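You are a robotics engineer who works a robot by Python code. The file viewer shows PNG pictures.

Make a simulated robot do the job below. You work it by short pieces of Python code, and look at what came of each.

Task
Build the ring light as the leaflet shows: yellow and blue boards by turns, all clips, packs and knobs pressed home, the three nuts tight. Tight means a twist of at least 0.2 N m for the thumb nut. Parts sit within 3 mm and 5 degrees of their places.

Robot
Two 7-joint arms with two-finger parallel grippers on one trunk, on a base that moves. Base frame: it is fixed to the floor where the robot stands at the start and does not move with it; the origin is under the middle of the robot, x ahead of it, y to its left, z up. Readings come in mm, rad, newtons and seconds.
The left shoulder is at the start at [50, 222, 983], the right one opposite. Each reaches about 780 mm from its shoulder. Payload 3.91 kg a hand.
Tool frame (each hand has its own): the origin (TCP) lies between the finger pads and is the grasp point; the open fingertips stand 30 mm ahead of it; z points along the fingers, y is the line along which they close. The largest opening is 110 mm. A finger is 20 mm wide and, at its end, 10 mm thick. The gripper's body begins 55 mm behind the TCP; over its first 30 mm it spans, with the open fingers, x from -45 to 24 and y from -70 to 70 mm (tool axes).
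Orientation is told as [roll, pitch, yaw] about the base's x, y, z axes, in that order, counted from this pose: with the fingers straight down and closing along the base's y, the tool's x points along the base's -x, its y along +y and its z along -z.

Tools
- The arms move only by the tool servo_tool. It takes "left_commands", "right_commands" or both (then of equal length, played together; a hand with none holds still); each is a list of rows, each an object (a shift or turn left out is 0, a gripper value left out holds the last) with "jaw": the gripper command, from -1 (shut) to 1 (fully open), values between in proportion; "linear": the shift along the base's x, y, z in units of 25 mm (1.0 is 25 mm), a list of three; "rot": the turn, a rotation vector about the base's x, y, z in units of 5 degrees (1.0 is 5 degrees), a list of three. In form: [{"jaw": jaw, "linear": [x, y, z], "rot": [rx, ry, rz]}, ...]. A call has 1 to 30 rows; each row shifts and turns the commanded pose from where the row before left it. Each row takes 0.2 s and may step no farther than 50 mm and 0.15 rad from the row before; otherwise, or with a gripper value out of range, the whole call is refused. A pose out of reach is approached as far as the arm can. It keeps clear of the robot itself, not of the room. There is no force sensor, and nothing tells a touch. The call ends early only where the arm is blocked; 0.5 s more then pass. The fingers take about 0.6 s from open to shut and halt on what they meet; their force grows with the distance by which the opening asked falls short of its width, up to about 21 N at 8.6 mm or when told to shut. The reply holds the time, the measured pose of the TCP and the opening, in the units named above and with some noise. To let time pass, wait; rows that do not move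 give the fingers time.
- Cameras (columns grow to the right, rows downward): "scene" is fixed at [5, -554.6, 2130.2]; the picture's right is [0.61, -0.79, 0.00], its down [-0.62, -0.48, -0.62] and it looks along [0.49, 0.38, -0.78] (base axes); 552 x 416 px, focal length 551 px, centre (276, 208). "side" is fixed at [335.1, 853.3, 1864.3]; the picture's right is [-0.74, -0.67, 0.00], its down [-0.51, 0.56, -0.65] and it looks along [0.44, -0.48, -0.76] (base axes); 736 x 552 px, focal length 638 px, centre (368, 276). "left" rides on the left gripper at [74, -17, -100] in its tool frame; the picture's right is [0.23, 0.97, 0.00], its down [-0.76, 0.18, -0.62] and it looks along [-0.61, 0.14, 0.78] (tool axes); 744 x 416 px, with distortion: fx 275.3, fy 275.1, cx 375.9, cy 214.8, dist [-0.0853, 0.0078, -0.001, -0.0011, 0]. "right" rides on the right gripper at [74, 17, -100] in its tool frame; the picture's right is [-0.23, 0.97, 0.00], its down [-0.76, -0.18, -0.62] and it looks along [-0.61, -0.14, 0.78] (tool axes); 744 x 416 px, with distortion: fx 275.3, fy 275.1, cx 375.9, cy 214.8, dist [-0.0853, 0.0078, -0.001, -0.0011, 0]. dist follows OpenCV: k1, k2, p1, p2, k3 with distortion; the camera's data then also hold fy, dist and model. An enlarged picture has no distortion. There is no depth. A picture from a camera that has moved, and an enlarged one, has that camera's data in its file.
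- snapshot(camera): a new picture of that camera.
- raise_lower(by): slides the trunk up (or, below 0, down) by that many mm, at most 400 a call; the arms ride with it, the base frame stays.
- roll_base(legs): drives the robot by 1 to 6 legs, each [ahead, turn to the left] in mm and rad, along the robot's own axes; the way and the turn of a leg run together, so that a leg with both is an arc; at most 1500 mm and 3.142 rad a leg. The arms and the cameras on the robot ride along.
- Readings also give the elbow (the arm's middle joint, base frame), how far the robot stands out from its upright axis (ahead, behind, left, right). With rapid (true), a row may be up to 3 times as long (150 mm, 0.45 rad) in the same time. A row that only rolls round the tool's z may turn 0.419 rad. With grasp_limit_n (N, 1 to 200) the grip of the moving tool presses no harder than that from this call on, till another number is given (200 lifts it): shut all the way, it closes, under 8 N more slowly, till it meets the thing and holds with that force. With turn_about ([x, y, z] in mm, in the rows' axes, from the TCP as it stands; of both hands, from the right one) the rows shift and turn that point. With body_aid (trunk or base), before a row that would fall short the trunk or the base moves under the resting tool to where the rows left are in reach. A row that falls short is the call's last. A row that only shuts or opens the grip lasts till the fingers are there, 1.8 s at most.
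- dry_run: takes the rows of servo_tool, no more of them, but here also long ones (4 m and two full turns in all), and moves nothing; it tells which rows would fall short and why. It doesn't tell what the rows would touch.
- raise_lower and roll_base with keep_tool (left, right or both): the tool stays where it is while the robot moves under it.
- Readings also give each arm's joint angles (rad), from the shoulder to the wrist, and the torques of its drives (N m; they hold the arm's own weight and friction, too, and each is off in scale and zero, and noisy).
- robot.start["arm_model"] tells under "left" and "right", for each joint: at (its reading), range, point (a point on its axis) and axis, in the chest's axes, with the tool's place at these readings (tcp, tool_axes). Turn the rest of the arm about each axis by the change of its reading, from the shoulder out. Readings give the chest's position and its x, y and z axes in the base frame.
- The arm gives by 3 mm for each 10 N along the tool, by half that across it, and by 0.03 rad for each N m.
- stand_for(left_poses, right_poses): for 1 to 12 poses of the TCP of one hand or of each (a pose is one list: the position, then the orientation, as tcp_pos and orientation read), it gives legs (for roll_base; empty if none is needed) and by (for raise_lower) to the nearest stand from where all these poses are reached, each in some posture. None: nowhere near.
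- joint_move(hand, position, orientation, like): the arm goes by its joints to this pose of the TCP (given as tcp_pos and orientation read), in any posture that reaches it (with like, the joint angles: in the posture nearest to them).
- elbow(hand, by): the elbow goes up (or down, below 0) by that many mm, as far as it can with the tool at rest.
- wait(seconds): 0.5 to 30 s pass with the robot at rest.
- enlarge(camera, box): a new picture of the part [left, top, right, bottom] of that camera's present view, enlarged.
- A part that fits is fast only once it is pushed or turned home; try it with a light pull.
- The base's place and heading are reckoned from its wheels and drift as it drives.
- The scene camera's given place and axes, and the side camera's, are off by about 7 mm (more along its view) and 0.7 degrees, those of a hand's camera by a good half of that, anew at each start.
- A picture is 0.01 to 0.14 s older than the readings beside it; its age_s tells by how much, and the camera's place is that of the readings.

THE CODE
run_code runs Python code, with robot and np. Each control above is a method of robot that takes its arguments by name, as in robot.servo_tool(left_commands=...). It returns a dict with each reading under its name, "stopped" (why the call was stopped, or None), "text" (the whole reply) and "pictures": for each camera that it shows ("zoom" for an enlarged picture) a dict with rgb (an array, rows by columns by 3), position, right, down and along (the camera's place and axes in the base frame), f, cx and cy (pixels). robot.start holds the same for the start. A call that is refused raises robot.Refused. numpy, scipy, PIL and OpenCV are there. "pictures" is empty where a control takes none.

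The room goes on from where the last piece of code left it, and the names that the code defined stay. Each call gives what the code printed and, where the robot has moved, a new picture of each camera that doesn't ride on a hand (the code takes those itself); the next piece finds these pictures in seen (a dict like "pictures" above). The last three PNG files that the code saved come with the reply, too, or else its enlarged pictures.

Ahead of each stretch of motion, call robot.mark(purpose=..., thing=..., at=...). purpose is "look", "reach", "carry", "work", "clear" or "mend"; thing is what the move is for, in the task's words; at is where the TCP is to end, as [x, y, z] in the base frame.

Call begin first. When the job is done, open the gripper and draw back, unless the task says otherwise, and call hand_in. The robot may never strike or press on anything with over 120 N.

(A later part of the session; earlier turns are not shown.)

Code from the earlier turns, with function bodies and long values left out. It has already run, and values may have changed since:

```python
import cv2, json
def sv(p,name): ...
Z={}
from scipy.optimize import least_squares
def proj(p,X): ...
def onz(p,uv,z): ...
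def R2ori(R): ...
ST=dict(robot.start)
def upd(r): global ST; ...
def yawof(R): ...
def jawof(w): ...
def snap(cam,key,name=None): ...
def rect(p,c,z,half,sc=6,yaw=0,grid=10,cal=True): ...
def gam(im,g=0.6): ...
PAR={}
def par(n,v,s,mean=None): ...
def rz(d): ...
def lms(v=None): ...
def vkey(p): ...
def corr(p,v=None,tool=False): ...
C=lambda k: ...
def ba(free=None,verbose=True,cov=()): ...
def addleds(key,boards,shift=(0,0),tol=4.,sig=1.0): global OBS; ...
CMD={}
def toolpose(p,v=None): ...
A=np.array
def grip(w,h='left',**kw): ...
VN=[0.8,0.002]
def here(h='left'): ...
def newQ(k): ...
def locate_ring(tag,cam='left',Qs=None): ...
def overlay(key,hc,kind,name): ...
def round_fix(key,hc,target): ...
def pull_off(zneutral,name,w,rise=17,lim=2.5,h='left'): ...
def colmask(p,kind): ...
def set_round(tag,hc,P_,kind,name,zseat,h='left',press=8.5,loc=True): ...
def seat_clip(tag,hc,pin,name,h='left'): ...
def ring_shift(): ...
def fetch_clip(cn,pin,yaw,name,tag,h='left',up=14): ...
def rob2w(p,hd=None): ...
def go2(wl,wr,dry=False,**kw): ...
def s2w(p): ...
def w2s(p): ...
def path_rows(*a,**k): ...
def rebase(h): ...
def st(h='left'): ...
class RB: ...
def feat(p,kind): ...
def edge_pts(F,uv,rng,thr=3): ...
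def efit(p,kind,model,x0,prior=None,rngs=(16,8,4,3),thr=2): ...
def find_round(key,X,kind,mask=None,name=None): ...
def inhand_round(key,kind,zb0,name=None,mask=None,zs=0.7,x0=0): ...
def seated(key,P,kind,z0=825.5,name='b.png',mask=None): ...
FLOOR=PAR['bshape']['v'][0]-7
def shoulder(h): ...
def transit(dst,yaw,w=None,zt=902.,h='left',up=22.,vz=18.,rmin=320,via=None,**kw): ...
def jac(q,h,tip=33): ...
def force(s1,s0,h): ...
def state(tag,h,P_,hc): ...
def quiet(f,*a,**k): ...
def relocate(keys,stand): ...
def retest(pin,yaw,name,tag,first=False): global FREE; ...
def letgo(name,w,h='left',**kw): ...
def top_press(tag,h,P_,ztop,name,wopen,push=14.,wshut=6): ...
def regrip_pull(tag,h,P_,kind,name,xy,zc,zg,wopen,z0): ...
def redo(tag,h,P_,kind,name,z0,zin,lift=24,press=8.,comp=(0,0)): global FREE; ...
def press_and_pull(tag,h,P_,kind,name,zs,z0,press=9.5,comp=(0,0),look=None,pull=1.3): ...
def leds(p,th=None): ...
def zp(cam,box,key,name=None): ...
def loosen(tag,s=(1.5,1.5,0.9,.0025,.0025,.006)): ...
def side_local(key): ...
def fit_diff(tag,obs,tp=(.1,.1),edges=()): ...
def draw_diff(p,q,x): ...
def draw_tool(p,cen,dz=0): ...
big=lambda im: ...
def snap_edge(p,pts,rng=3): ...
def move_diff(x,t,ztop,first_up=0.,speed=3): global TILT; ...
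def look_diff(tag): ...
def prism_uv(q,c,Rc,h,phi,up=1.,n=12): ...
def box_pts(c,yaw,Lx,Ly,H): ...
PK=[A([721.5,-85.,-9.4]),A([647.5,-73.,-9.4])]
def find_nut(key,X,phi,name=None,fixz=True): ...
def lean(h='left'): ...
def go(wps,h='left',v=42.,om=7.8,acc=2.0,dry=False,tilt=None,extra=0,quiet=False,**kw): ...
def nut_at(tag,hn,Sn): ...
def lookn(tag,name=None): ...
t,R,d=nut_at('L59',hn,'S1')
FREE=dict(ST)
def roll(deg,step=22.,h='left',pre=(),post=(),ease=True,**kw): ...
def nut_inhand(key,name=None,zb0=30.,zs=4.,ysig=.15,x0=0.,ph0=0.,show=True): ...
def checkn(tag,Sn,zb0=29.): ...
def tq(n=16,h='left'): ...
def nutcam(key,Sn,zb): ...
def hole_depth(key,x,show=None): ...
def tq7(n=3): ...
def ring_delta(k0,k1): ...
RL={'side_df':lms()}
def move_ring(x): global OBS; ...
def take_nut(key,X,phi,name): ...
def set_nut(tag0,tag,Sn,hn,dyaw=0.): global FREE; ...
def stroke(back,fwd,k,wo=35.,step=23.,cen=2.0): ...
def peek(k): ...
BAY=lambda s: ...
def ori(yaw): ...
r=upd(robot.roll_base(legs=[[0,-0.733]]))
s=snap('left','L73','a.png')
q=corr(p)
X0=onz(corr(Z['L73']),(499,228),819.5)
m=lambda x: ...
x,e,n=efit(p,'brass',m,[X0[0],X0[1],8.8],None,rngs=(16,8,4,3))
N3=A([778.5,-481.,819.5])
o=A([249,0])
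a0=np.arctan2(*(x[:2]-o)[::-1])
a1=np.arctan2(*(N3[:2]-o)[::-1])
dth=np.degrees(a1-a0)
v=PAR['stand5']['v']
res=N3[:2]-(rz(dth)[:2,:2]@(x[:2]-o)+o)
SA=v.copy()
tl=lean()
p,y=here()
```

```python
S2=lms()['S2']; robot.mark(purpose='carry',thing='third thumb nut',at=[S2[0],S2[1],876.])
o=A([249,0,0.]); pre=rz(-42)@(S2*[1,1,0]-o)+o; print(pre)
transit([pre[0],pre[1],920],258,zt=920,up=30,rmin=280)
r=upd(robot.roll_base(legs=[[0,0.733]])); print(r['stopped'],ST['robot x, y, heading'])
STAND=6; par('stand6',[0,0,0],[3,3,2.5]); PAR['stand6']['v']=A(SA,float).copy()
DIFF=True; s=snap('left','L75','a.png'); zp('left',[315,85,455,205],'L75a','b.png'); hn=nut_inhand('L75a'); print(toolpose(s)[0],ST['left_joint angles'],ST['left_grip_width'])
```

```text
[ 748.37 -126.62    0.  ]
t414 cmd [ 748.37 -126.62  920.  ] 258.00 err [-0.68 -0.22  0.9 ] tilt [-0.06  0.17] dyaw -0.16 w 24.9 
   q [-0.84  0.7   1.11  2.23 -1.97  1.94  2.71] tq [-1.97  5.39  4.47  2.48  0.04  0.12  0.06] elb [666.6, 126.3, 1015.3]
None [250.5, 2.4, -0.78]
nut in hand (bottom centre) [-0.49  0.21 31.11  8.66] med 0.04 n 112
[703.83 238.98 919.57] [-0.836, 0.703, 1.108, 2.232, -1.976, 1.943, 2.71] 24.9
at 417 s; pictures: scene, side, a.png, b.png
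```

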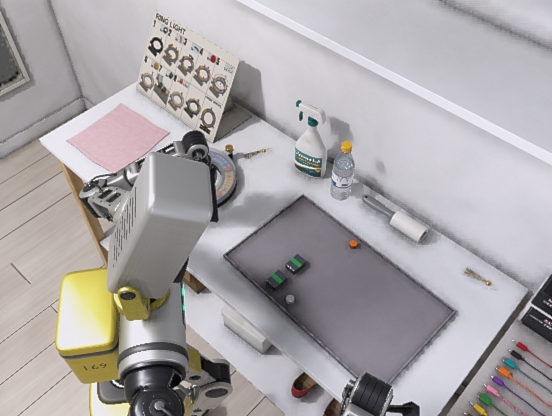

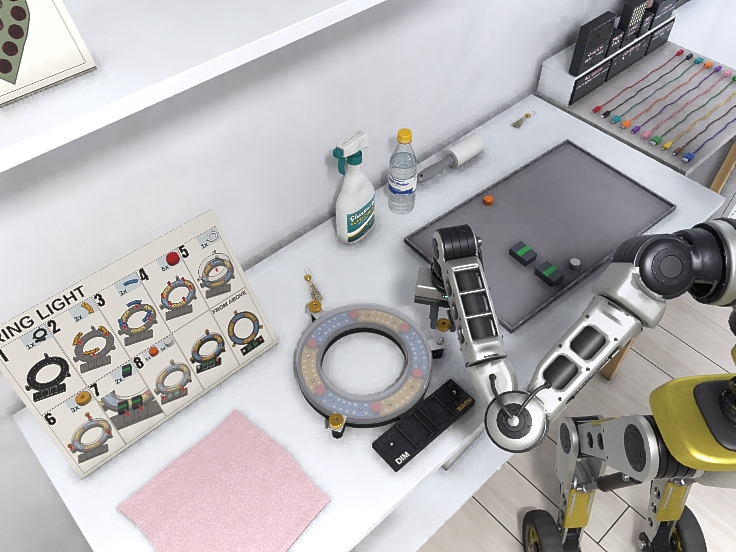

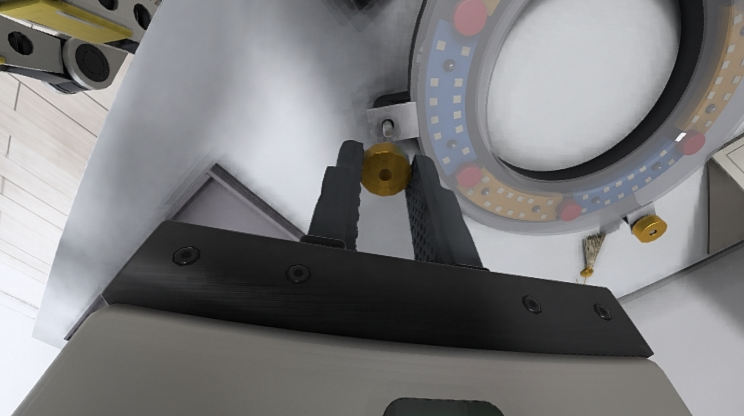

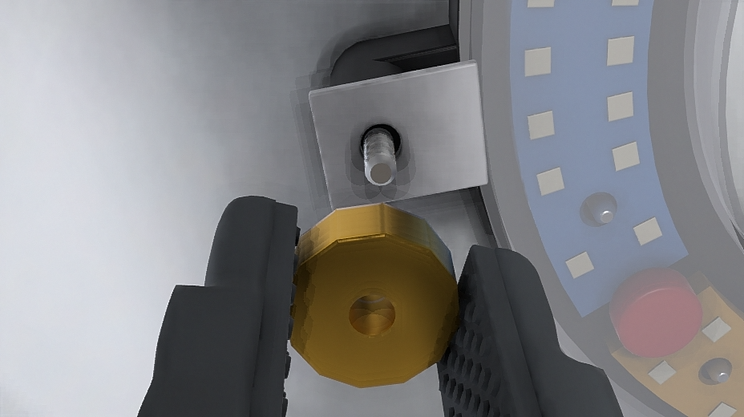

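```python
locate_ring('L75')
k=vkey(Z['L75']); PAR[k]['v']=np.zeros(6); PAR['stand6']['m']=PAR['stand6']['v'].copy(); ba(free=lambda n:n in(k,'stand6'),cov=('stand6',k))
SA=PAR['stand6']['v'].copy(); rebase('left'); CMD['left']['w']=0; print(CMD['left'],np.degrees(lean()))
quiet(loosen,'L75'); nut_at('L75',hn,'S2'); print(proj(C('L75a'),lms()['S2']), ST["left joints allow a turn about the tool's z of"],ST['left_elbow'],ST['chest position'])
p,y=here()
go([([S2[0],S2[1],872],y+7,None),([S2[0],S2[1],872],y-160,None),([S2[0],S2[1],872],y-320,None)],dry=True,om=12)
```

```text
L75q0 8 found 0 matched; mean offset None
L75q1 9 found 3 matched; mean offset [ 3.93 -0.87]
L75q4 11 found 9 matched; mean offset [-1.37  3.28]
L75q5 12 found 0 matched; mean offset None
view corr [-0.39 -3.    2.65] [-0.02 -0.17  0.12]
it 5 rms 1.43 bad [('L75q4', 'Q4.0', array([ 6.9, -0.4])), ('L75q4', 'Q4.7', array([2.8, 1.4])), ('L75q4', 'Q4.1', array([ 3.4, -1.1])), ('L75q4', 'Q4.11', array([-3.9,  1.9])), ('L75q4', 'Q4.5', array([-4.3,  0.3]))] fing [-1.1  1.1  0.   0.7  0.3  0.4 -1.  -0.3  1.   0.1  0.7  0.   0.6 -1.8 -1.1  0.6 -0.  -1.  -0.3  0.5 -0.4  0.5  0.1  0.7  0.1 -0.3 -0.1  0.2  0.4  0.1 -0.5
 -0.3  0.4 -0.3]
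stand6 [  9.04 -15.75   2.38] +- [1.07 1.23 0.13]
view_left_655.3_289.4_1019.9 [ 0.48 -1.02  1.08 -0.16 -0.01  0.2 ] +- [0.77 0.78 0.46 0.1  0.1  0.11]
{'p': array([704.37, 238.5 , 920.6 ]), 'yaw': np.float64(301.6451776397543), 'w': 0} [-0.24 -0.27 -0.  ]
L75 tool [705.84 235.16 920.63] nut bottom [706.12 234.82 889.52] to stud tip [ -1.3    5.22 -37.94] tilt [-0.28  0.09]
[[381.21 160.86]] [5.76, -0.175] [475.9, 379.3, 1014.8] [247.9, -0.1, 1165.1]
31 every row is in reach
at 417 s; pictures: scene, side, 1256_zoom.png, 1257_zoom.png, 1258_zoom.png
```

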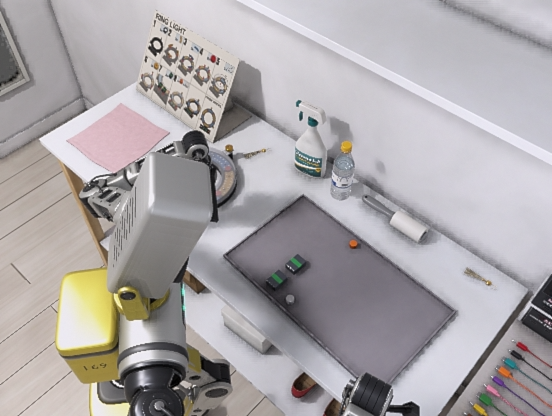

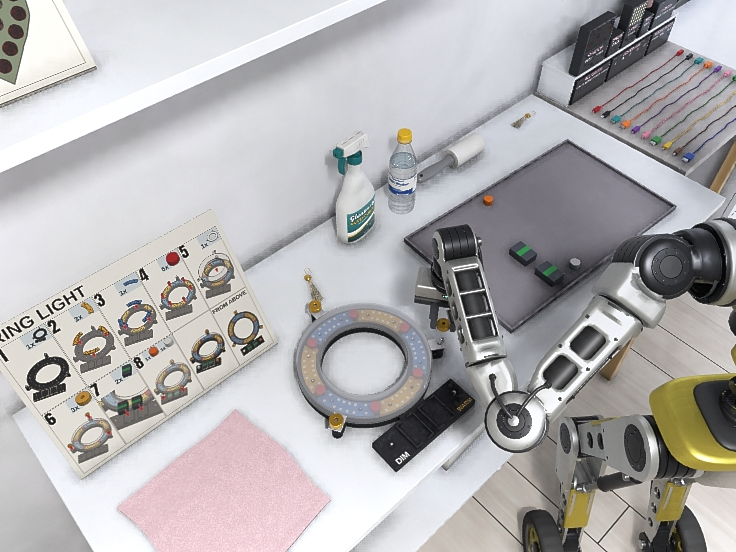

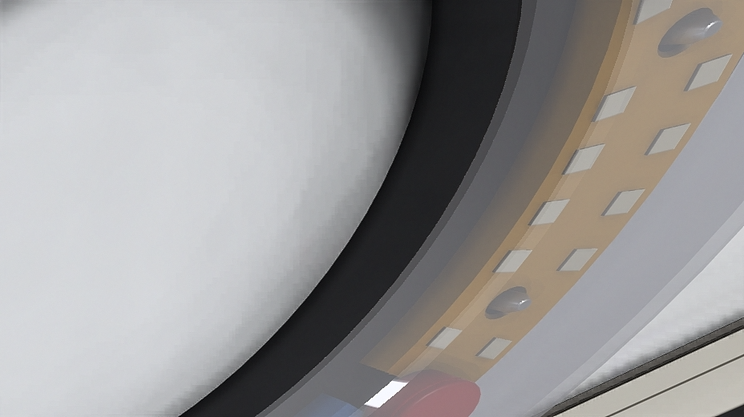

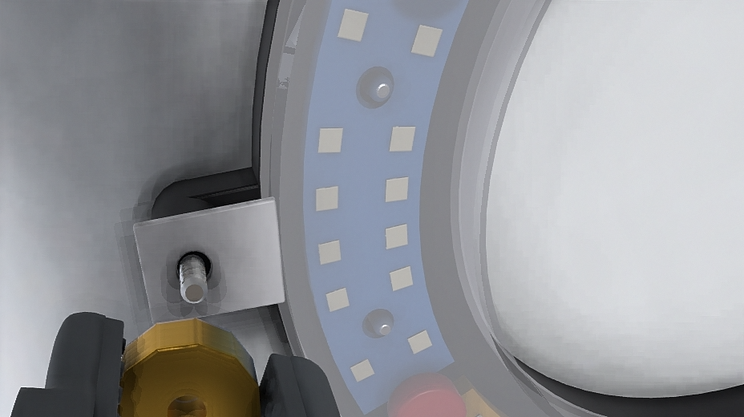

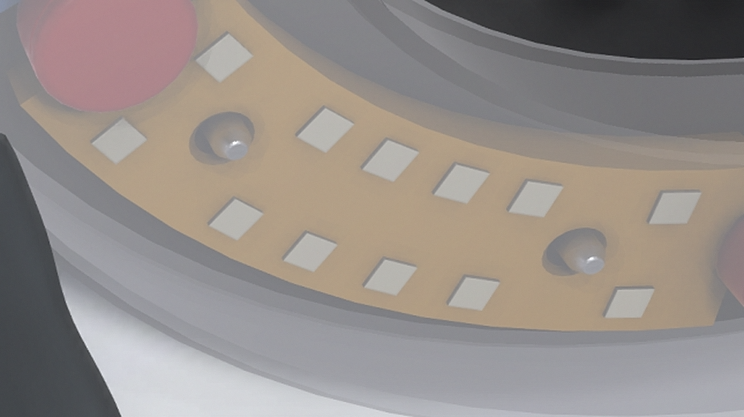

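```python
OBS=[]; k=vkey(Z['L75']); PAR[k]['v']=np.zeros(6); PAR[k]['s']=A([VN[0]]*3+[VN[1]]*3); L=lms()
def f(x):
    PAR['stand6']['v']=A(x); return np.r_[proj(C('L75a'),L['S2'])[0]-(380,174),(proj(C('L75'),L['S0'])[0]-(653,232))*2]
s=least_squares(f,[0,0,0]); print(s.x,s.fun); PAR['stand6']['v']=s.x.copy(); PAR['stand6']['m']=s.x.copy()
for j in(0,1,4,5): addleds(f'L75q{j}',[f'Q{j}'],tol=4.5,sig=1.5)
ba(free=lambda n:n in(k,'stand6'),cov=('stand6',k))
SA=PAR['stand6']['v'].copy(); rebase('left'); CMD['left']['w']=0; print(CMD['left'],np.degrees(lean()))
quiet(loosen,'L75'); nut_at('L75',hn,'S2'); print(proj(C('L75a'),lms()['S2']))
```

```text
[-2.86  5.82 -0.32] [-0.03 -0.01  0.08  0.09]
L75q0 8 found 6 matched; mean offset [-0.4  -0.15]
L75q1 9 found 7 matched; mean offset [ 0.1  -0.01]
L75q4 11 found 9 matched; mean offset [-0.04  0.27]
L75q5 12 found 10 matched; mean offset [-0.39  0.06]
it 1 rms 0.39 bad [] fing [-1.1  1.1  0.   0.7  0.3  0.4 -1.  -0.3  1.   0.1  0.7  0.   0.6 -1.8 -1.1  0.6 -0.  -1.  -0.3  0.5 -0.4  0.5  0.1  0.7  0.1 -0.3 -0.1  0.2  0.4  0.1 -0.5
 -0.3  0.4 -0.3]
stand6 [-2.74  5.12 -0.24] +- [0.97 1.16 0.11]
view_left_655.3_289.4_1019.9 [ 0.01 -0.05 -0.07 -0.07 -0.1   0.01] +- [0.77 0.78 0.34 0.06 0.08 0.11]
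{'p': array([703.72, 238.75, 920.6 ]), 'yaw': np.float64(299.03091884501765), 'w': 0} [-0.24 -0.27 -0.  ]
L75 tool [704.28 236.46 919.6 ] nut bottom [704.61 236.15 888.49] to stud tip [  0.21   3.9  -36.91] tilt [-0.13  0.09]
[[380.58 172.68]]
at 417 s; pictures: none, as the robot has not moved
```

```python
hn=set_nut('L75','L76','S2',hn,dyaw=6); print(force(ST,FREE,'left'), ST["left joints allow a turn about the tool's z of"])
```

```text
L75 tool [704.28 236.46 919.6 ] nut bottom [704.61 236.15 888.49] to stud tip [  0.21   3.9  -36.91] tilt [-0.13  0.09]
t418 cmd [703.94 242.64 890.49] 305.03 err [ 0.2  -0.7  -1.29] tilt [-0.34  0.17] dyaw -0.21 w 24.9 
   q [-0.83  0.65  1.03  2.19 -2.06  1.87  2.76] tq [-2.38  5.28  4.15  2.95 -0.05 -0.01 -0.01] elb [462.4, 375.5, 1003.3]
nut in hand (bottom centre) [-0.44  0.21 31.02  8.67] med 0.04 n 110
L76 tool [704.67 241.02 888.87] nut bottom [704.93 240.78 857.85] to stud tip [-0.1  -0.73 -6.27] tilt [-0.27  0.16]
t420 cmd [703.85 242.06 875.52] 305.03 err [ 1.88 -1.02  1.48] tilt [-0.17  0.23] dyaw 0.25 w 24.8 
   q [-0.83  0.64  0.99  2.18 -2.09  1.83  2.75] tq [-2.23  4.67  1.77  1.43 -0.06  0.    0.06] elb [460.0, 372.2, 1004.2]
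nut in hand (bottom centre) [-0.52  0.21 30.99  8.17] med 0.03 n 114
L76s tool [705.15 239.89 876.42] nut bottom [705.57 239.58 845.42] to stud tip [-0.74  0.46  6.16] tilt [-0.09  0.05]
L76p yaw 305 nut [-0.52  0.19 30.96  8.05] depth [4.95 0.35] w 24.8 tq7 0.06 dyaw 0.25
[ 0.12 -0.1  -8.76] [5.76, -0.349]
at 420 s; pictures: scene, side, a.png
```

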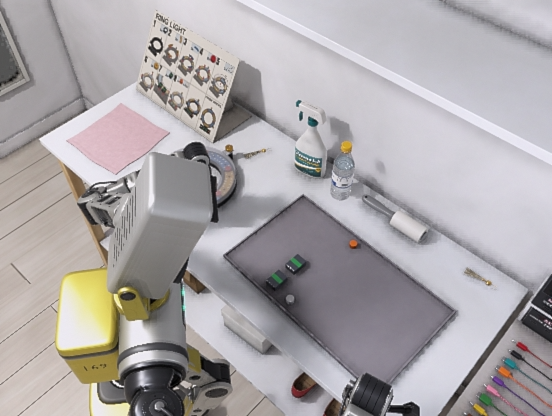

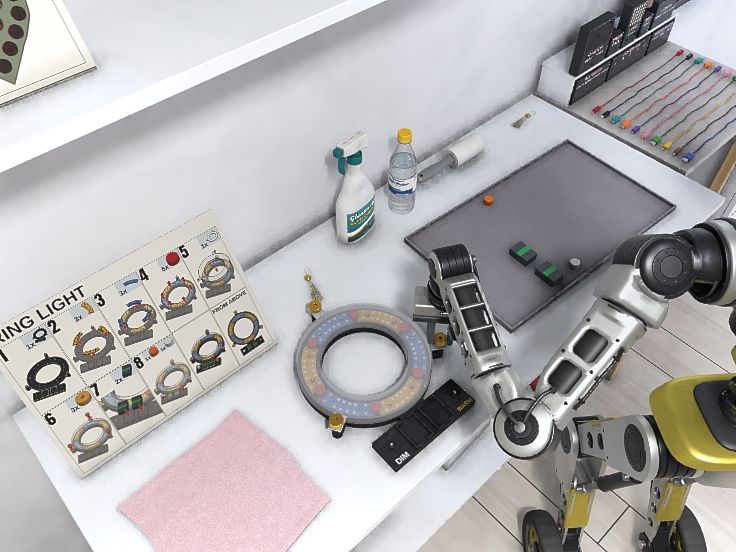

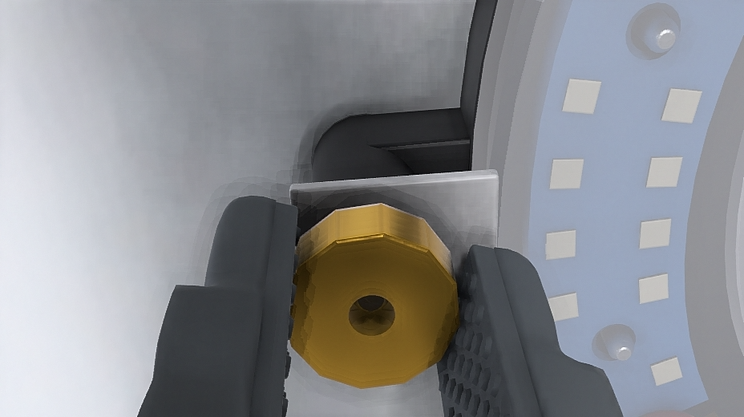

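```python
p,y=here(); robot.mark(purpose='work',thing='third thumb nut',at=[p[0],p[1],874.])
roll(-322,20); x=peek('k1'); st(); print(force(ST,FREE,'left'), ST["left joints allow a turn about the tool's z of"],ST['chest position'])
```

```text
k1 yaw -17 nut [-0.53  0.18 30.93  7.71] depth [4.25 0.49] w 24.8 tq7 -0.01 dyaw -0.11
t424 cmd [703.85 242.06 875.52] -16.97 err [-0.02 -0.61 -0.72] tilt [-0.06  0.23] dyaw -0.11 w 24.8 
   q [-0.98  0.72  1.    2.18 -2.01  1.7  -2.81] tq [-3.17  4.73  3.54  2.08  0.07 -0.11 -0.01] elb [466.3, 392.1, 1037.9]
[ 0.05 -0.52 -3.51] [0.175, -5.934] [249.1, 0.5, 1165.9]
at 424 s; pictures: scene, side, 1279_zoom.png
```

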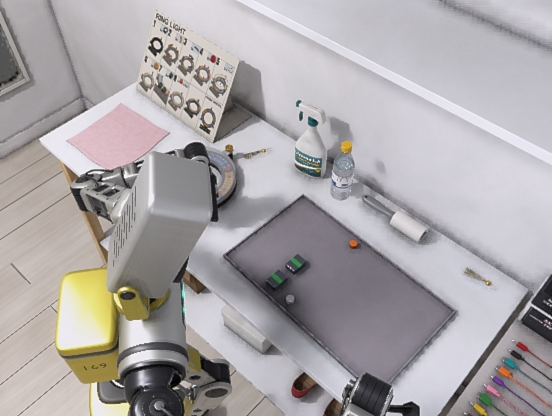

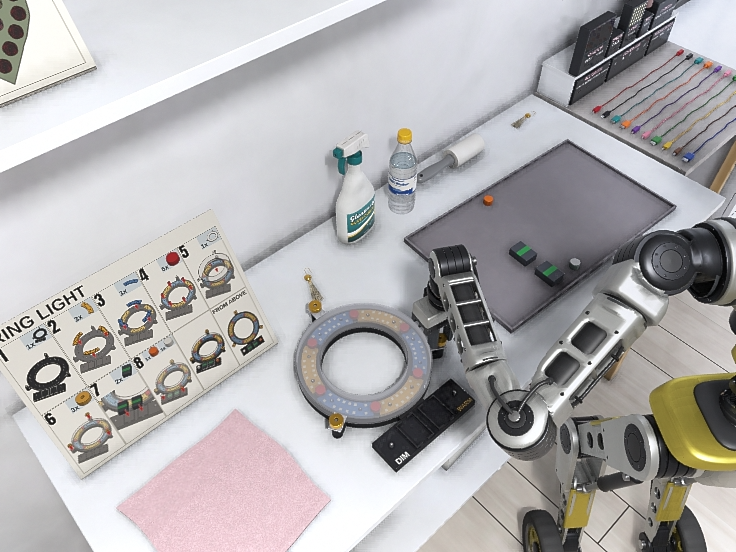

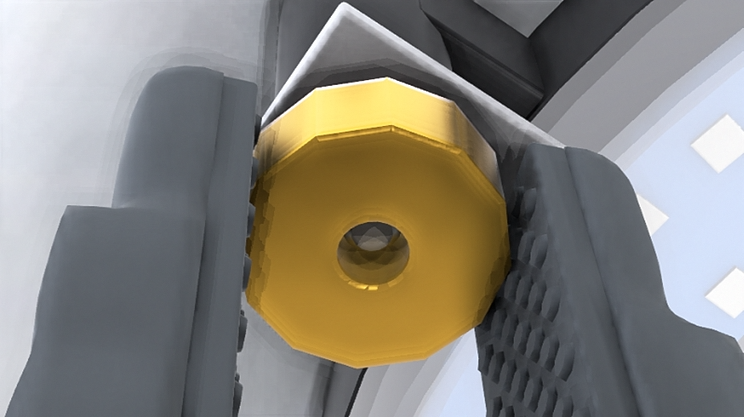

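```python
def polar(key):
    x=nut_inhand(key,zb0=30,show=False,ysig=3.); q=corr(Z[key],None,True); a,r=np.meshgrid(np.radians(np.arange(0,360,.4)),np.linspace(3.0,4.6,40))
    X=np.c_[(x[0]+r*np.cos(a)).ravel(),(x[1]+r*np.sin(a)).ravel(),np.full(a.size,x[2]-10)]; uv=proj(q,X).astype(np.float32)-.5
    im=cv2.remap(Z[key]['rgb'],uv[:,0].reshape(a.shape),uv[:,1].reshape(a.shape),cv2.INTER_CUBIC).astype(float); g=im.mean(2); g=g-np.median(g[-6:],0); im=np.clip(128+g*4,0,255).astype(np.uint8); im=np.dstack([im]*3).copy()
    for d in range(0,360,45): cv2.line(im,(int(d/.4),32),(int(d/.4),39),(255,0,0),1)
    cv2.putText(im,'%s %.0f'%(key,x[3]),(2,38),0,.4,(0,0,255)); return np.vstack([im,np.zeros((3,im.shape[1],3),np.uint8)])
sv(np.vstack([polar(k) for k in('nt0','ns4','m1','m2o','m3','m3o','m4','m5','L70g','k1','L76p','L74g','L75a')]),'a.png')
```

```text
at 424 s; pictures: a.png
```

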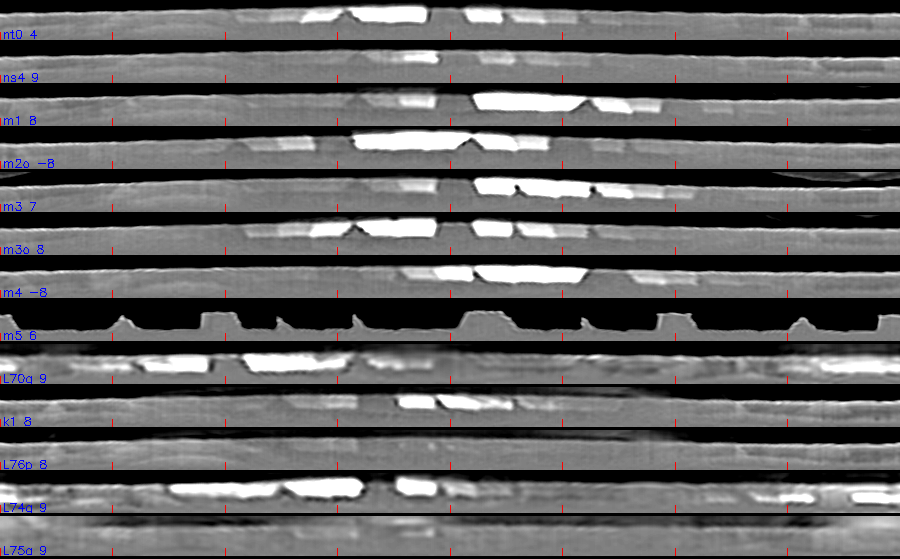

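```python
d=stroke(300,303,'k2'); assert 3.0<d<3.8 and ST['left_grip_width']<23.9
d=stroke(315,315,'k3'); assert 2.1<d<2.9 and ST['left_grip_width']<23.9
d=stroke(315,315,'k4'); assert 1.2<d<2.0 and ST['left_grip_width']<23.9
st(); sv(Z['k4']['rgb'],'a.png')
```

```text
k2o yaw 283 nut [-1.01  0.81 29.87  8.17] depth [4.25 0.51] w 34.6 tq7 0.06 dyaw 0.42
k2 yaw -20 nut [-1.17  0.21 30.19  8.2 ] depth [3.35 0.59] w 23.4 tq7 0.11 dyaw 0.20
k3o yaw 295 nut [ 0.    0.77 30.57 -6.32] depth [3.35 0.6 ] w 35.4 tq7 -0.02 dyaw 0.33
k3 yaw -20 nut [-0.23  0.18 30.62 -7.08] depth [2.5  0.63] w 23.2 tq7 -0.03 dyaw -0.03
k4o yaw 295 nut [-0.15 -0.4  31.22  7.66] depth [2.4  0.64] w 35.3 tq7 -0.02 dyaw 0.16
k4 yaw -20 nut [-0.27  0.17 31.17  8.12] depth [1.5  0.58] w 23.6 tq7 0.12 dyaw -0.09
t449 cmd [703.85 242.06 875.52] -19.97 err [ 1.98 -0.92 -1.42] tilt [-0.17  0.4 ] dyaw -0.09 w 23.6 
   q [-1.01  0.73  1.    2.18 -2.    1.67 -2.85] tq [-1.94  4.76  6.19  3.16 -0.13  0.08  0.12] elb [465.6, 391.2, 1045.4]
at 449 s; pictures: scene, side, a.png
```

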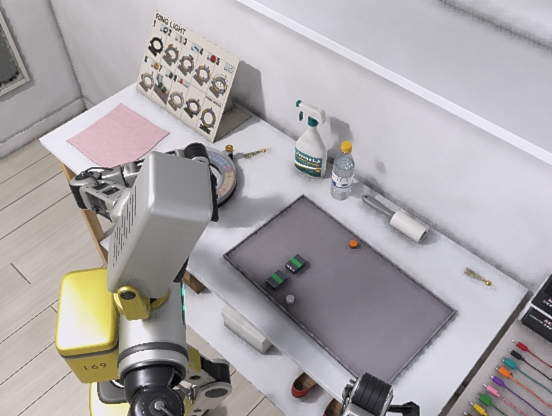

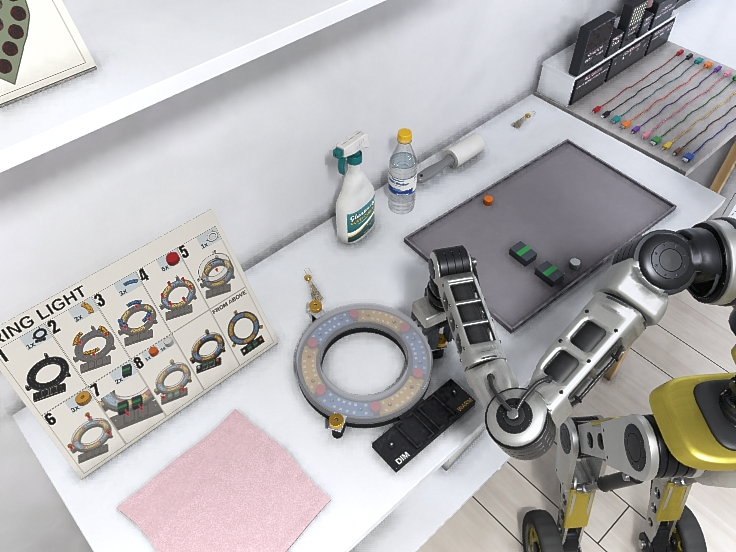

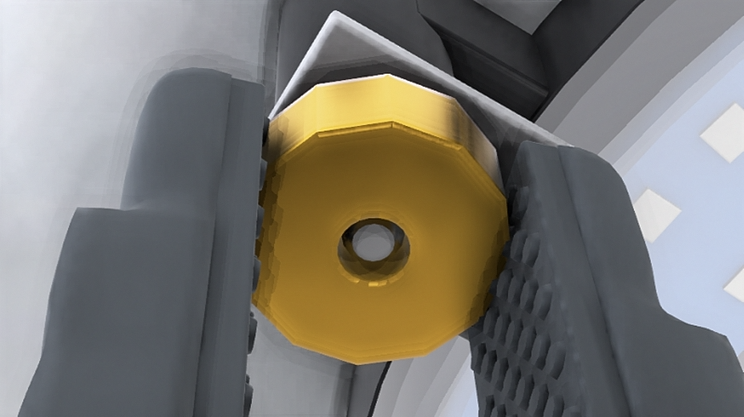

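```python
CMD['left']['p']=CMD['left']['p']+[0,0,-1.5]
roll(315,23,pre=[{'jaw':jawof(35)},{'linear':[0,0,-1.5/25]}]); x=peek('k5o'); assert np.linalg.norm(x[:2])<2.5
CMD['left']['w']=0; roll(-205,23,pre=[{'jaw':-1.0}]); x0=peek('k5')
for i in range(5):
    roll(-12,step=6,ease=False); x=peek(f'k6_{i}')
    if ST['left_grip_width']>24.05 and ST['left_joint torques'][6]<-0.15: break
sv(Z[f'k6_{i}']['rgb'],'a.png')
```

```text
k5o yaw 295 nut [-0.58  0.54 30.59 -6.44] depth [1.65 0.63] w 35.4 tq7 -0.02 dyaw 0.16
k5 yaw 90 nut [-0.61  0.18 30.71 -7.93] depth [1.   0.55] w 23.2 tq7 -0.05 dyaw 0.20
k6_0 yaw 78 nut [ -0.35   0.18  30.77 -10.08] depth [1.   0.57] w 23.3 tq7 -0.4 dyaw 1.20
k6_1 yaw 66 nut [-0.63  0.17 31.58  7.64] depth [1.05 0.58] w 25.0 tq7 -0.25 dyaw 0.43
at 458 s; pictures: scene, side, a.png
```

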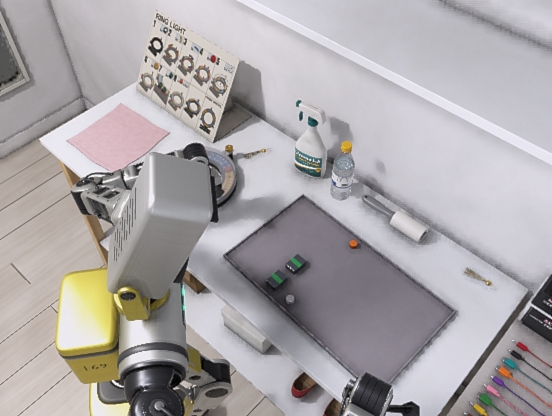

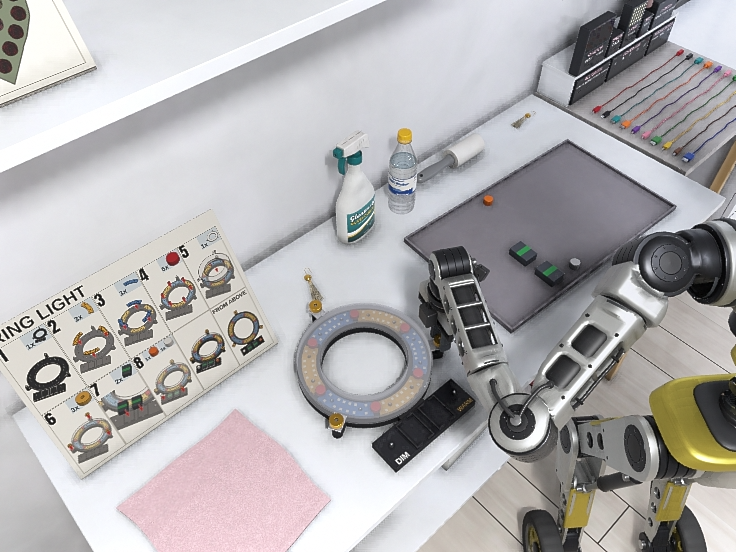

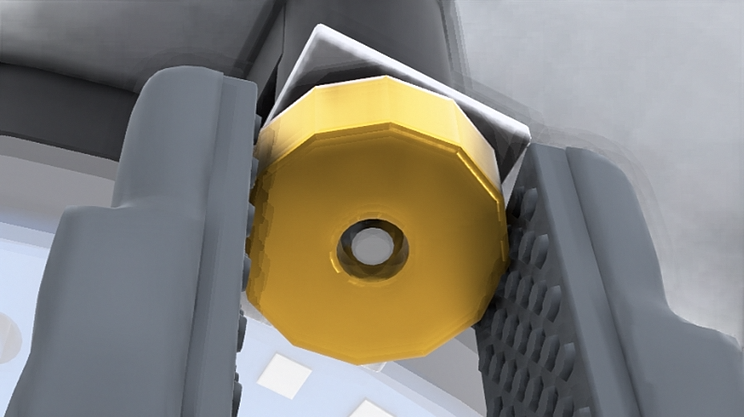

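```python
RING0=A([793.08,356.59,-6.07])
c0=A([RING0[0],RING0[1],0])+rz(RING0[2])@[-166.5,0,0]
for k in('R5bay1','R5bay2','L13b','L57c'):
    if k in Z: q=corr(Z[k]); print(k,q['position'],Z[k]['f']/np.linalg.norm(q['position']-[c0[0],c0[1],820]))
sv(gam(Z['R5bay1']['rgb'],0.5),'a.png'); sv(gam(Z['R5bay2']['rgb'],0.5),'b.png')
sv(np.vstack([gam(rect(Z[k],c0,822.7,(35,55),sc=8,yaw=RING0[2],grid=0),0.5) for k in('R5bay1','L13b')]),'c.png')
```

```text
R5bay1 [722.56 381.65 976.02] 4.126029339169657
R5bay2 [722.56 381.65 976.02] 3.6545768881669733
L13b [673.46 435.33 947.38] 2.9351523889440716
L57c [668.67 435.16 947.32] 2.1333669892865568
at 458 s; pictures: a.png, b.png, c.png
```

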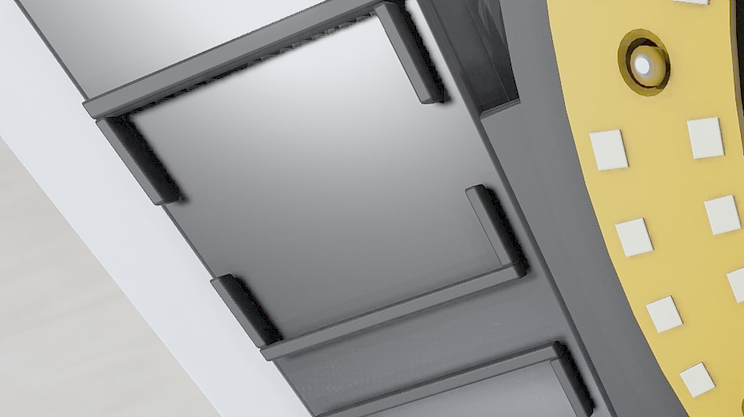

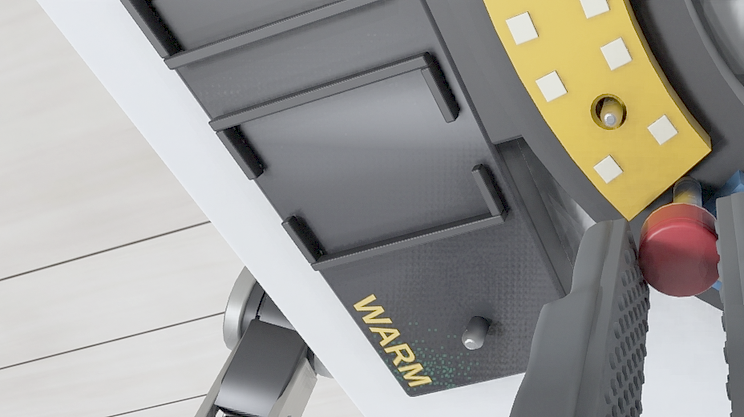

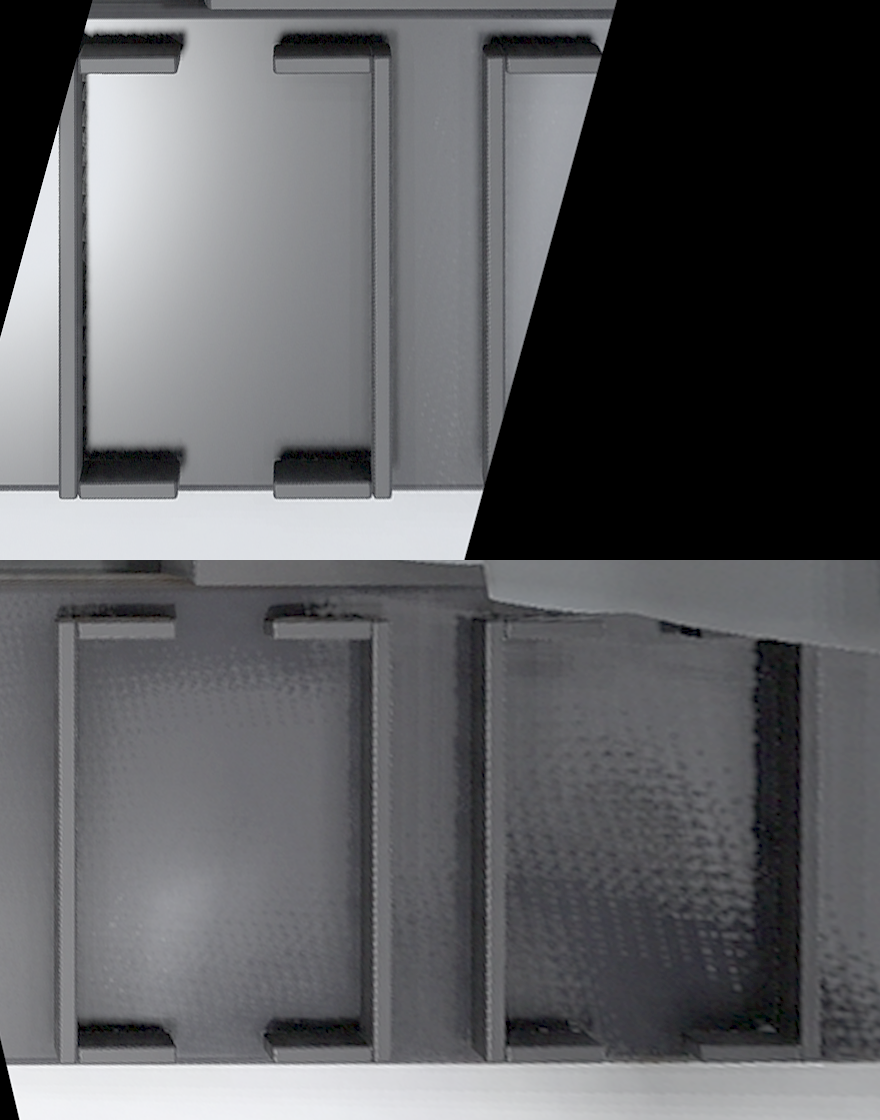

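```python
letgo('third thumb nut',37)
robot.mark(purpose='reach',thing='first pack',at=[721.,-85.,843.7])
transit([PK[0][0]-1,PK[0][1],868],170.6,w=50,up=22,zt=900,tilt=lean()*0.6)
DIFF=False
zp('left',[300,75,470,215],'L80h','a.png')
zp('side',[275,290,495,480],'side_n3on','b.png'); dx=ring_delta('side_n2t','side_n3on'); move_ring(dx); RL['side_n3on']=lms()
```

```text
t464 cmd [720.5 -85.  868. ] 170.60 err [-0.51  0.48 -2.  ] tilt [-0.11 -0.4 ] dyaw 0.02 w 49.9 
   q [ 0.63  0.9  -0.74  1.91 -2.07  1.75  1.35] tq [ 8.66  4.48  5.01  3.43 -0.11 -0.07 -0.02] elb [690.3, 192.6, 1014.9]
ring moved [-0.58 -0.35 -0.21] 20 res 0.1590978434344379
at 464 s; pictures: scene, side, a.png, b.png
```

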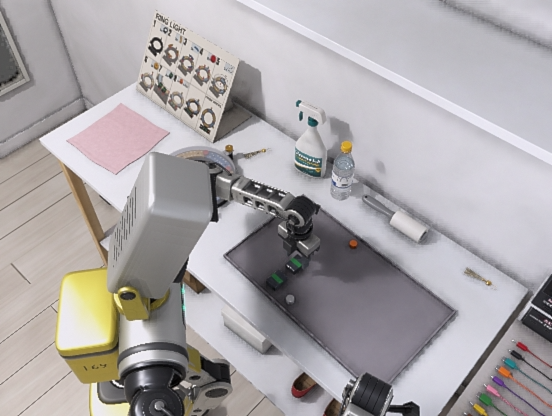

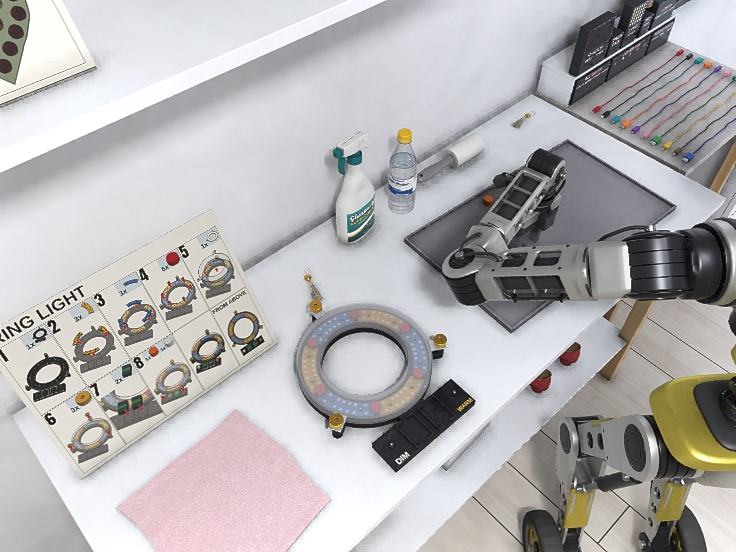

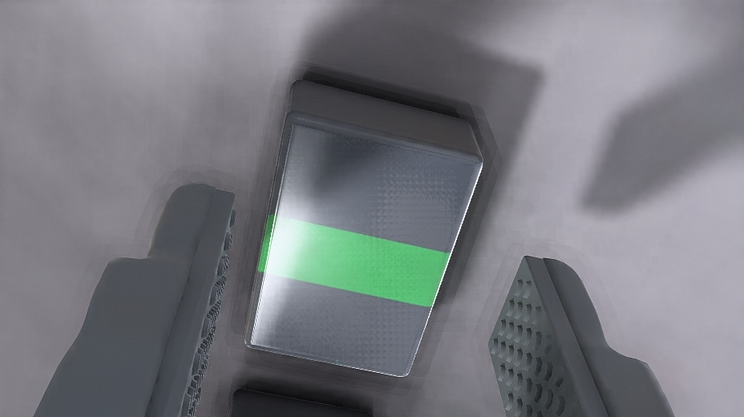

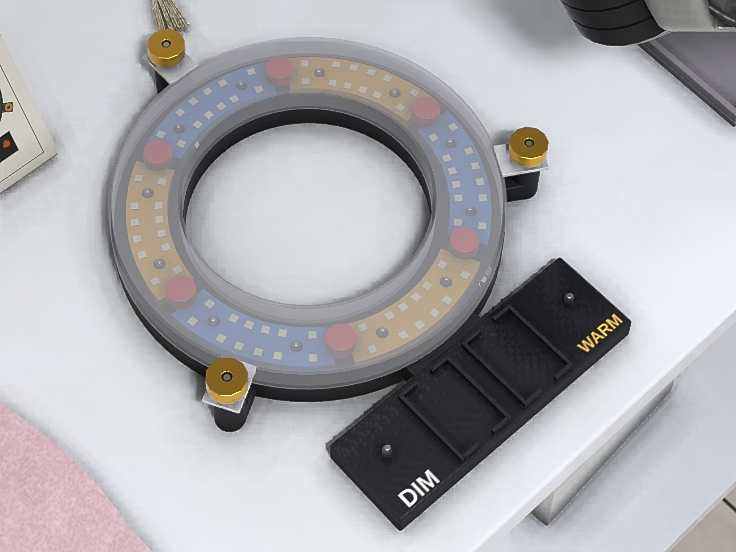

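```python
def draw_box(p,q,B,g=0.7):
    im=gam(p['rgb'],g).copy(); uv=proj(q,B)-.5
    for i,j in((0,1),(1,2),(2,3),(3,0),(4,5),(0,4),(1,5),(5,6),(4,7)):
        for t in np.linspace(0,1,14): u=uv[i]+t*(uv[j]-uv[i]); cv2.circle(im,(int(round(u[0])),int(round(u[1]))),1,(255,0,0),-1)
    return im
o={0:(286,113),1:(486,159),2:(408,379),3:(244,347),4:(293,80),5:(473,118)}; q=C('L80h')
def f(x):
    B=box_pts(A([x[0],x[1],FLOOR+x[6]+x[5]]),x[2],x[3],x[4],x[5]); return np.r_[np.concatenate([proj(q,B[j])[0]-uv for j,uv in o.items()]),(x[4]-36)/.3,x[6]/1.5]
s=least_squares(f,[721,-85,-9.4,50,36,18,0]); x=s.x; print(x,s.fun.round(1),toolpose(Z['L80h'])[0],yawof(toolpose(Z['L80h'])[1]))
sv(big(draw_box(Z['L80h'],q,box_pts(A([x[0],x[1],FLOOR+x[6]+x[5]]),x[2],x[3],x[4],x[5]))),'a.png'); xp=x
```

```text
[716.26 -83.26  -9.23  49.38  35.76  19.79  -1.39] [ 0.5 -0.3 -0.  -0.3  1.4 -0.4  0.1  0.8 -0.7 -2.  -1.1  2.5 -0.8 -0.9] [719.57 -85.61 865.5 ] 170.6791494564509
at 464 s; pictures: a.png
```

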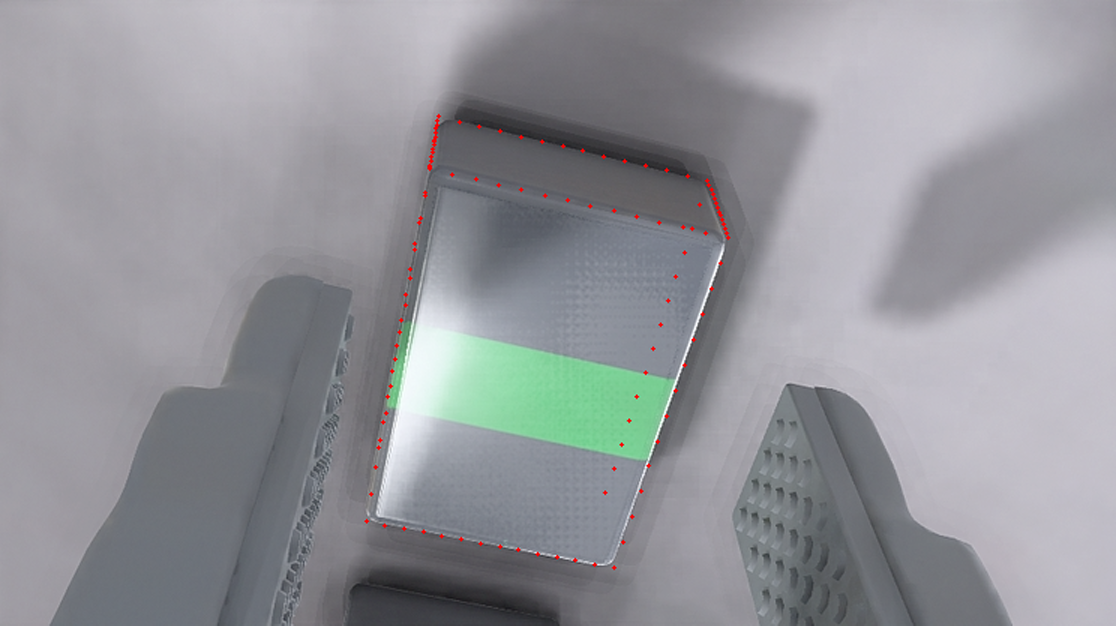

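```python
def take_pack(key,x,name):
    t,R=toolpose(Z[key]); p,y=here(); dz=FLOOR+0.5*x[6]+37.5-t[2]; tgt=p+[x[0]-t[0],x[1]-t[1],dz]; yy=y+((x[2]-yawof(R)+90)%180-90)
    robot.mark(purpose='reach',thing=name,at=tgt)
    go([(tgt+[0,0,-dz*0.65],yy,None,7),(tgt,yy,None,8)],acc=1,tilt=lean()*0.6); grip(0,grasp_limit_n=200)
take_pack('L80h',xp,'first pack')
zp('left',[295,80,475,225],'L80g'); sv(big(gam(Z['L80g']['rgb'],0.7)),'a.png')
```

```text
t465 cmd [717.19 -82.66 845.98] 170.69 err [-0.09 -0.85 -0.88] tilt [-0.34  0.06] dyaw -0.01 w 49.9 
   q [ 0.59  0.89 -0.76  1.89 -2.11  1.7   1.35] tq [ 8.68  3.54  4.81  2.74 -0.11 -0.05 -0.06] elb [679.8, 196.8, 1008.4]
t466 cmd [717.19 -82.66 845.98] 170.69 err [-0.59 -0.95 -0.88] tilt [-0.11  0.4 ] dyaw -0.01 w 35.3 
   q [ 0.59  0.89 -0.76  1.9  -2.12  1.7   1.35] tq [ 9.24  3.78  4.94  2.91 -0.05  0.    0.06] elb [685.2, 197.4, 1009.8]
at 466 s; pictures: scene, side, a.png
```

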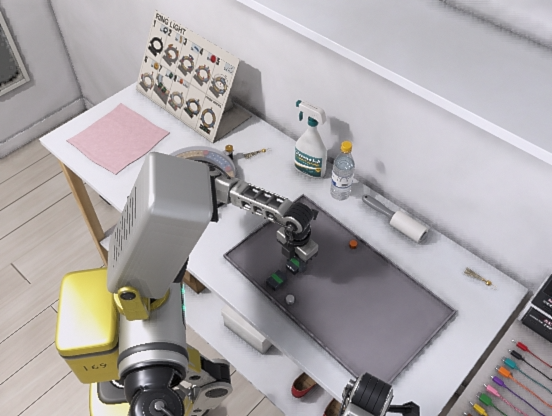

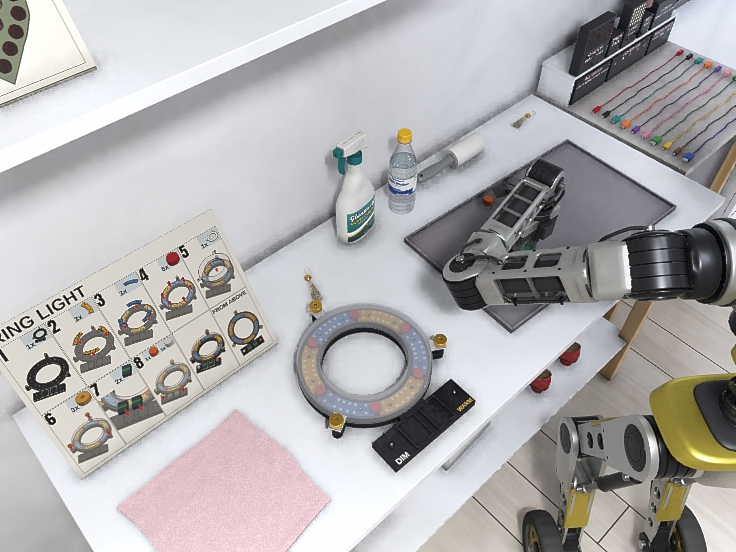

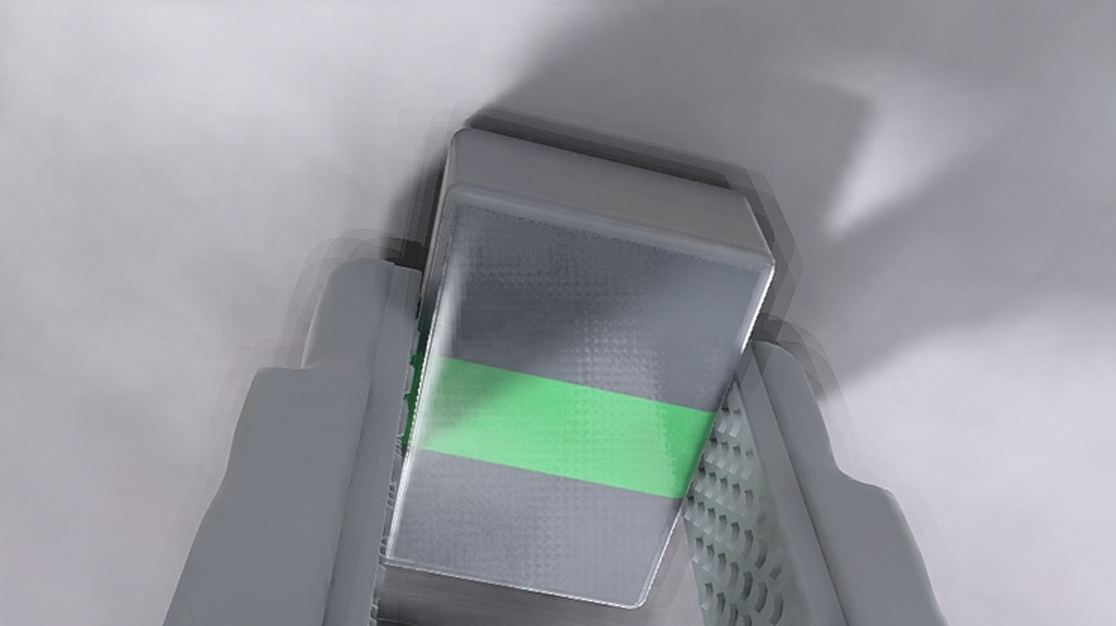

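```python
def fit_pack_hand(key,o):
    q=corr(Z[key],None,True)
    def pts(x):   # tool frame: x[2] is the bottom's z
        T=A([[1,-1,0],[1,1,0],[-1,1,0],[-1,-1,0]])*[25,18,0]; T=T@rz(x[3]).T+[x[0],x[1],x[2]-x[4]]; return np.vstack([T,T+[0,0,x[4]]])
    f=lambda x:np.r_[np.concatenate([proj(q,pts(x)[j])[0]-uv for j,uv in o.items()])/1.,(x[4]-20)/.5,(x[2]-38.2)/1.]
    s=least_squares(f,[0,0,38,0,20]); print('pack in hand',s.x,s.fun.round(1)); return s.x,pts(s.x)
hp,HP=fit_pack_hand('L80g',{k:A(v)/1.5 for k,v in {0:(449,188),1:(777,265),2:(641,611),3:(383,566),4:(456,124),5:(746,193)}.items()})
BAY=lambda s:A([*PAR['ring']['v'][:2],0])+rz(PAR['ring']['v'][2])@[-166.5,s*26.7+0.2,0]
B=BAY(1); yb=180+PAR['ring']['v'][2]
robot.mark(purpose='carry',thing='first pack',at=[B[0],B[1],857.])
transit([B[0],B[1],873],yb+hp[3],zt=906,up=28)
DIFF=True; locate_ring('L81'); loosen('L81'); zp('left',[295,70,475,215],'L81a'); sv(big(gam(Z['L81a']['rgb'],0.6)),'a.png'); sv(Z['L81']['rgb'],'b.png')
t,R=toolpose(Z['L81']); print(t,np.degrees(R2ori(R)),t+R@hp[:3],B,yb)
```

```text
pack in hand [-1.54  0.6  40.9  -0.27 20.56] [-0.6  1.   0.8 -1.5  2.2 -0.2 -3.8 -1.3  0.1  1.7  1.3  0.4  1.1  2.7]
t471 cmd [632.4  405.95 873.  ] 172.24 err [ 0.9  -1.61 -0.4 ] tilt [-0.11  0.06] dyaw -0.30 w 35.3 
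   q [ 0.75  2.4  -1.96  1.99 -1.16  0.51 -0.14] tq [-4.89  7.92  2.27 -1.37  0.02 -0.03  0.  ] elb [483.0, 380.9, 1310.2]
L81q3 0 found 0 matched; mean offset None
L81q4 0 found 0 matched; mean offset None
Traceback (most recent call last):
  File "code178", line 12, in <module>
    DIFF=True; locate_ring('L81'); loosen('L81'); zp('left',[295,70,475,215],'L81a'); sv(big(gam(Z['L81a']['rgb'],0.6)),'a.png'); sv(Z['L81']['rgb'],'b.png')
               ~~~~~~~~~~~^^^^^^^
  File "code60", line 40, in locate_ring
    bav(tag)
    ~~~^^^^^
  File "code37", line 21, in bav
    k=vkey(Z[tag]); ba(free=lambda n:n==k,verbose=False); print('view corr',PAR[k]['v'][:3],np.degrees(PAR[k]['v'][3:]))
                    ~~^^^^^^^^^^^^^^^^^^^^^^^^^^^^^^^^^^
  File "code27", line 74, in ba
    m=np.concatenate([PAR[n]['m'] for n in names]); s=np.concatenate([PAR[n]['s'] for n in names]); x=np.concatenate([PAR[n]['v'] for n in names])
ValueError: need at least one array to concatenate
at 471 s; pictures: scene, side, 1316_zoom.png, 1317_zoom.png
```

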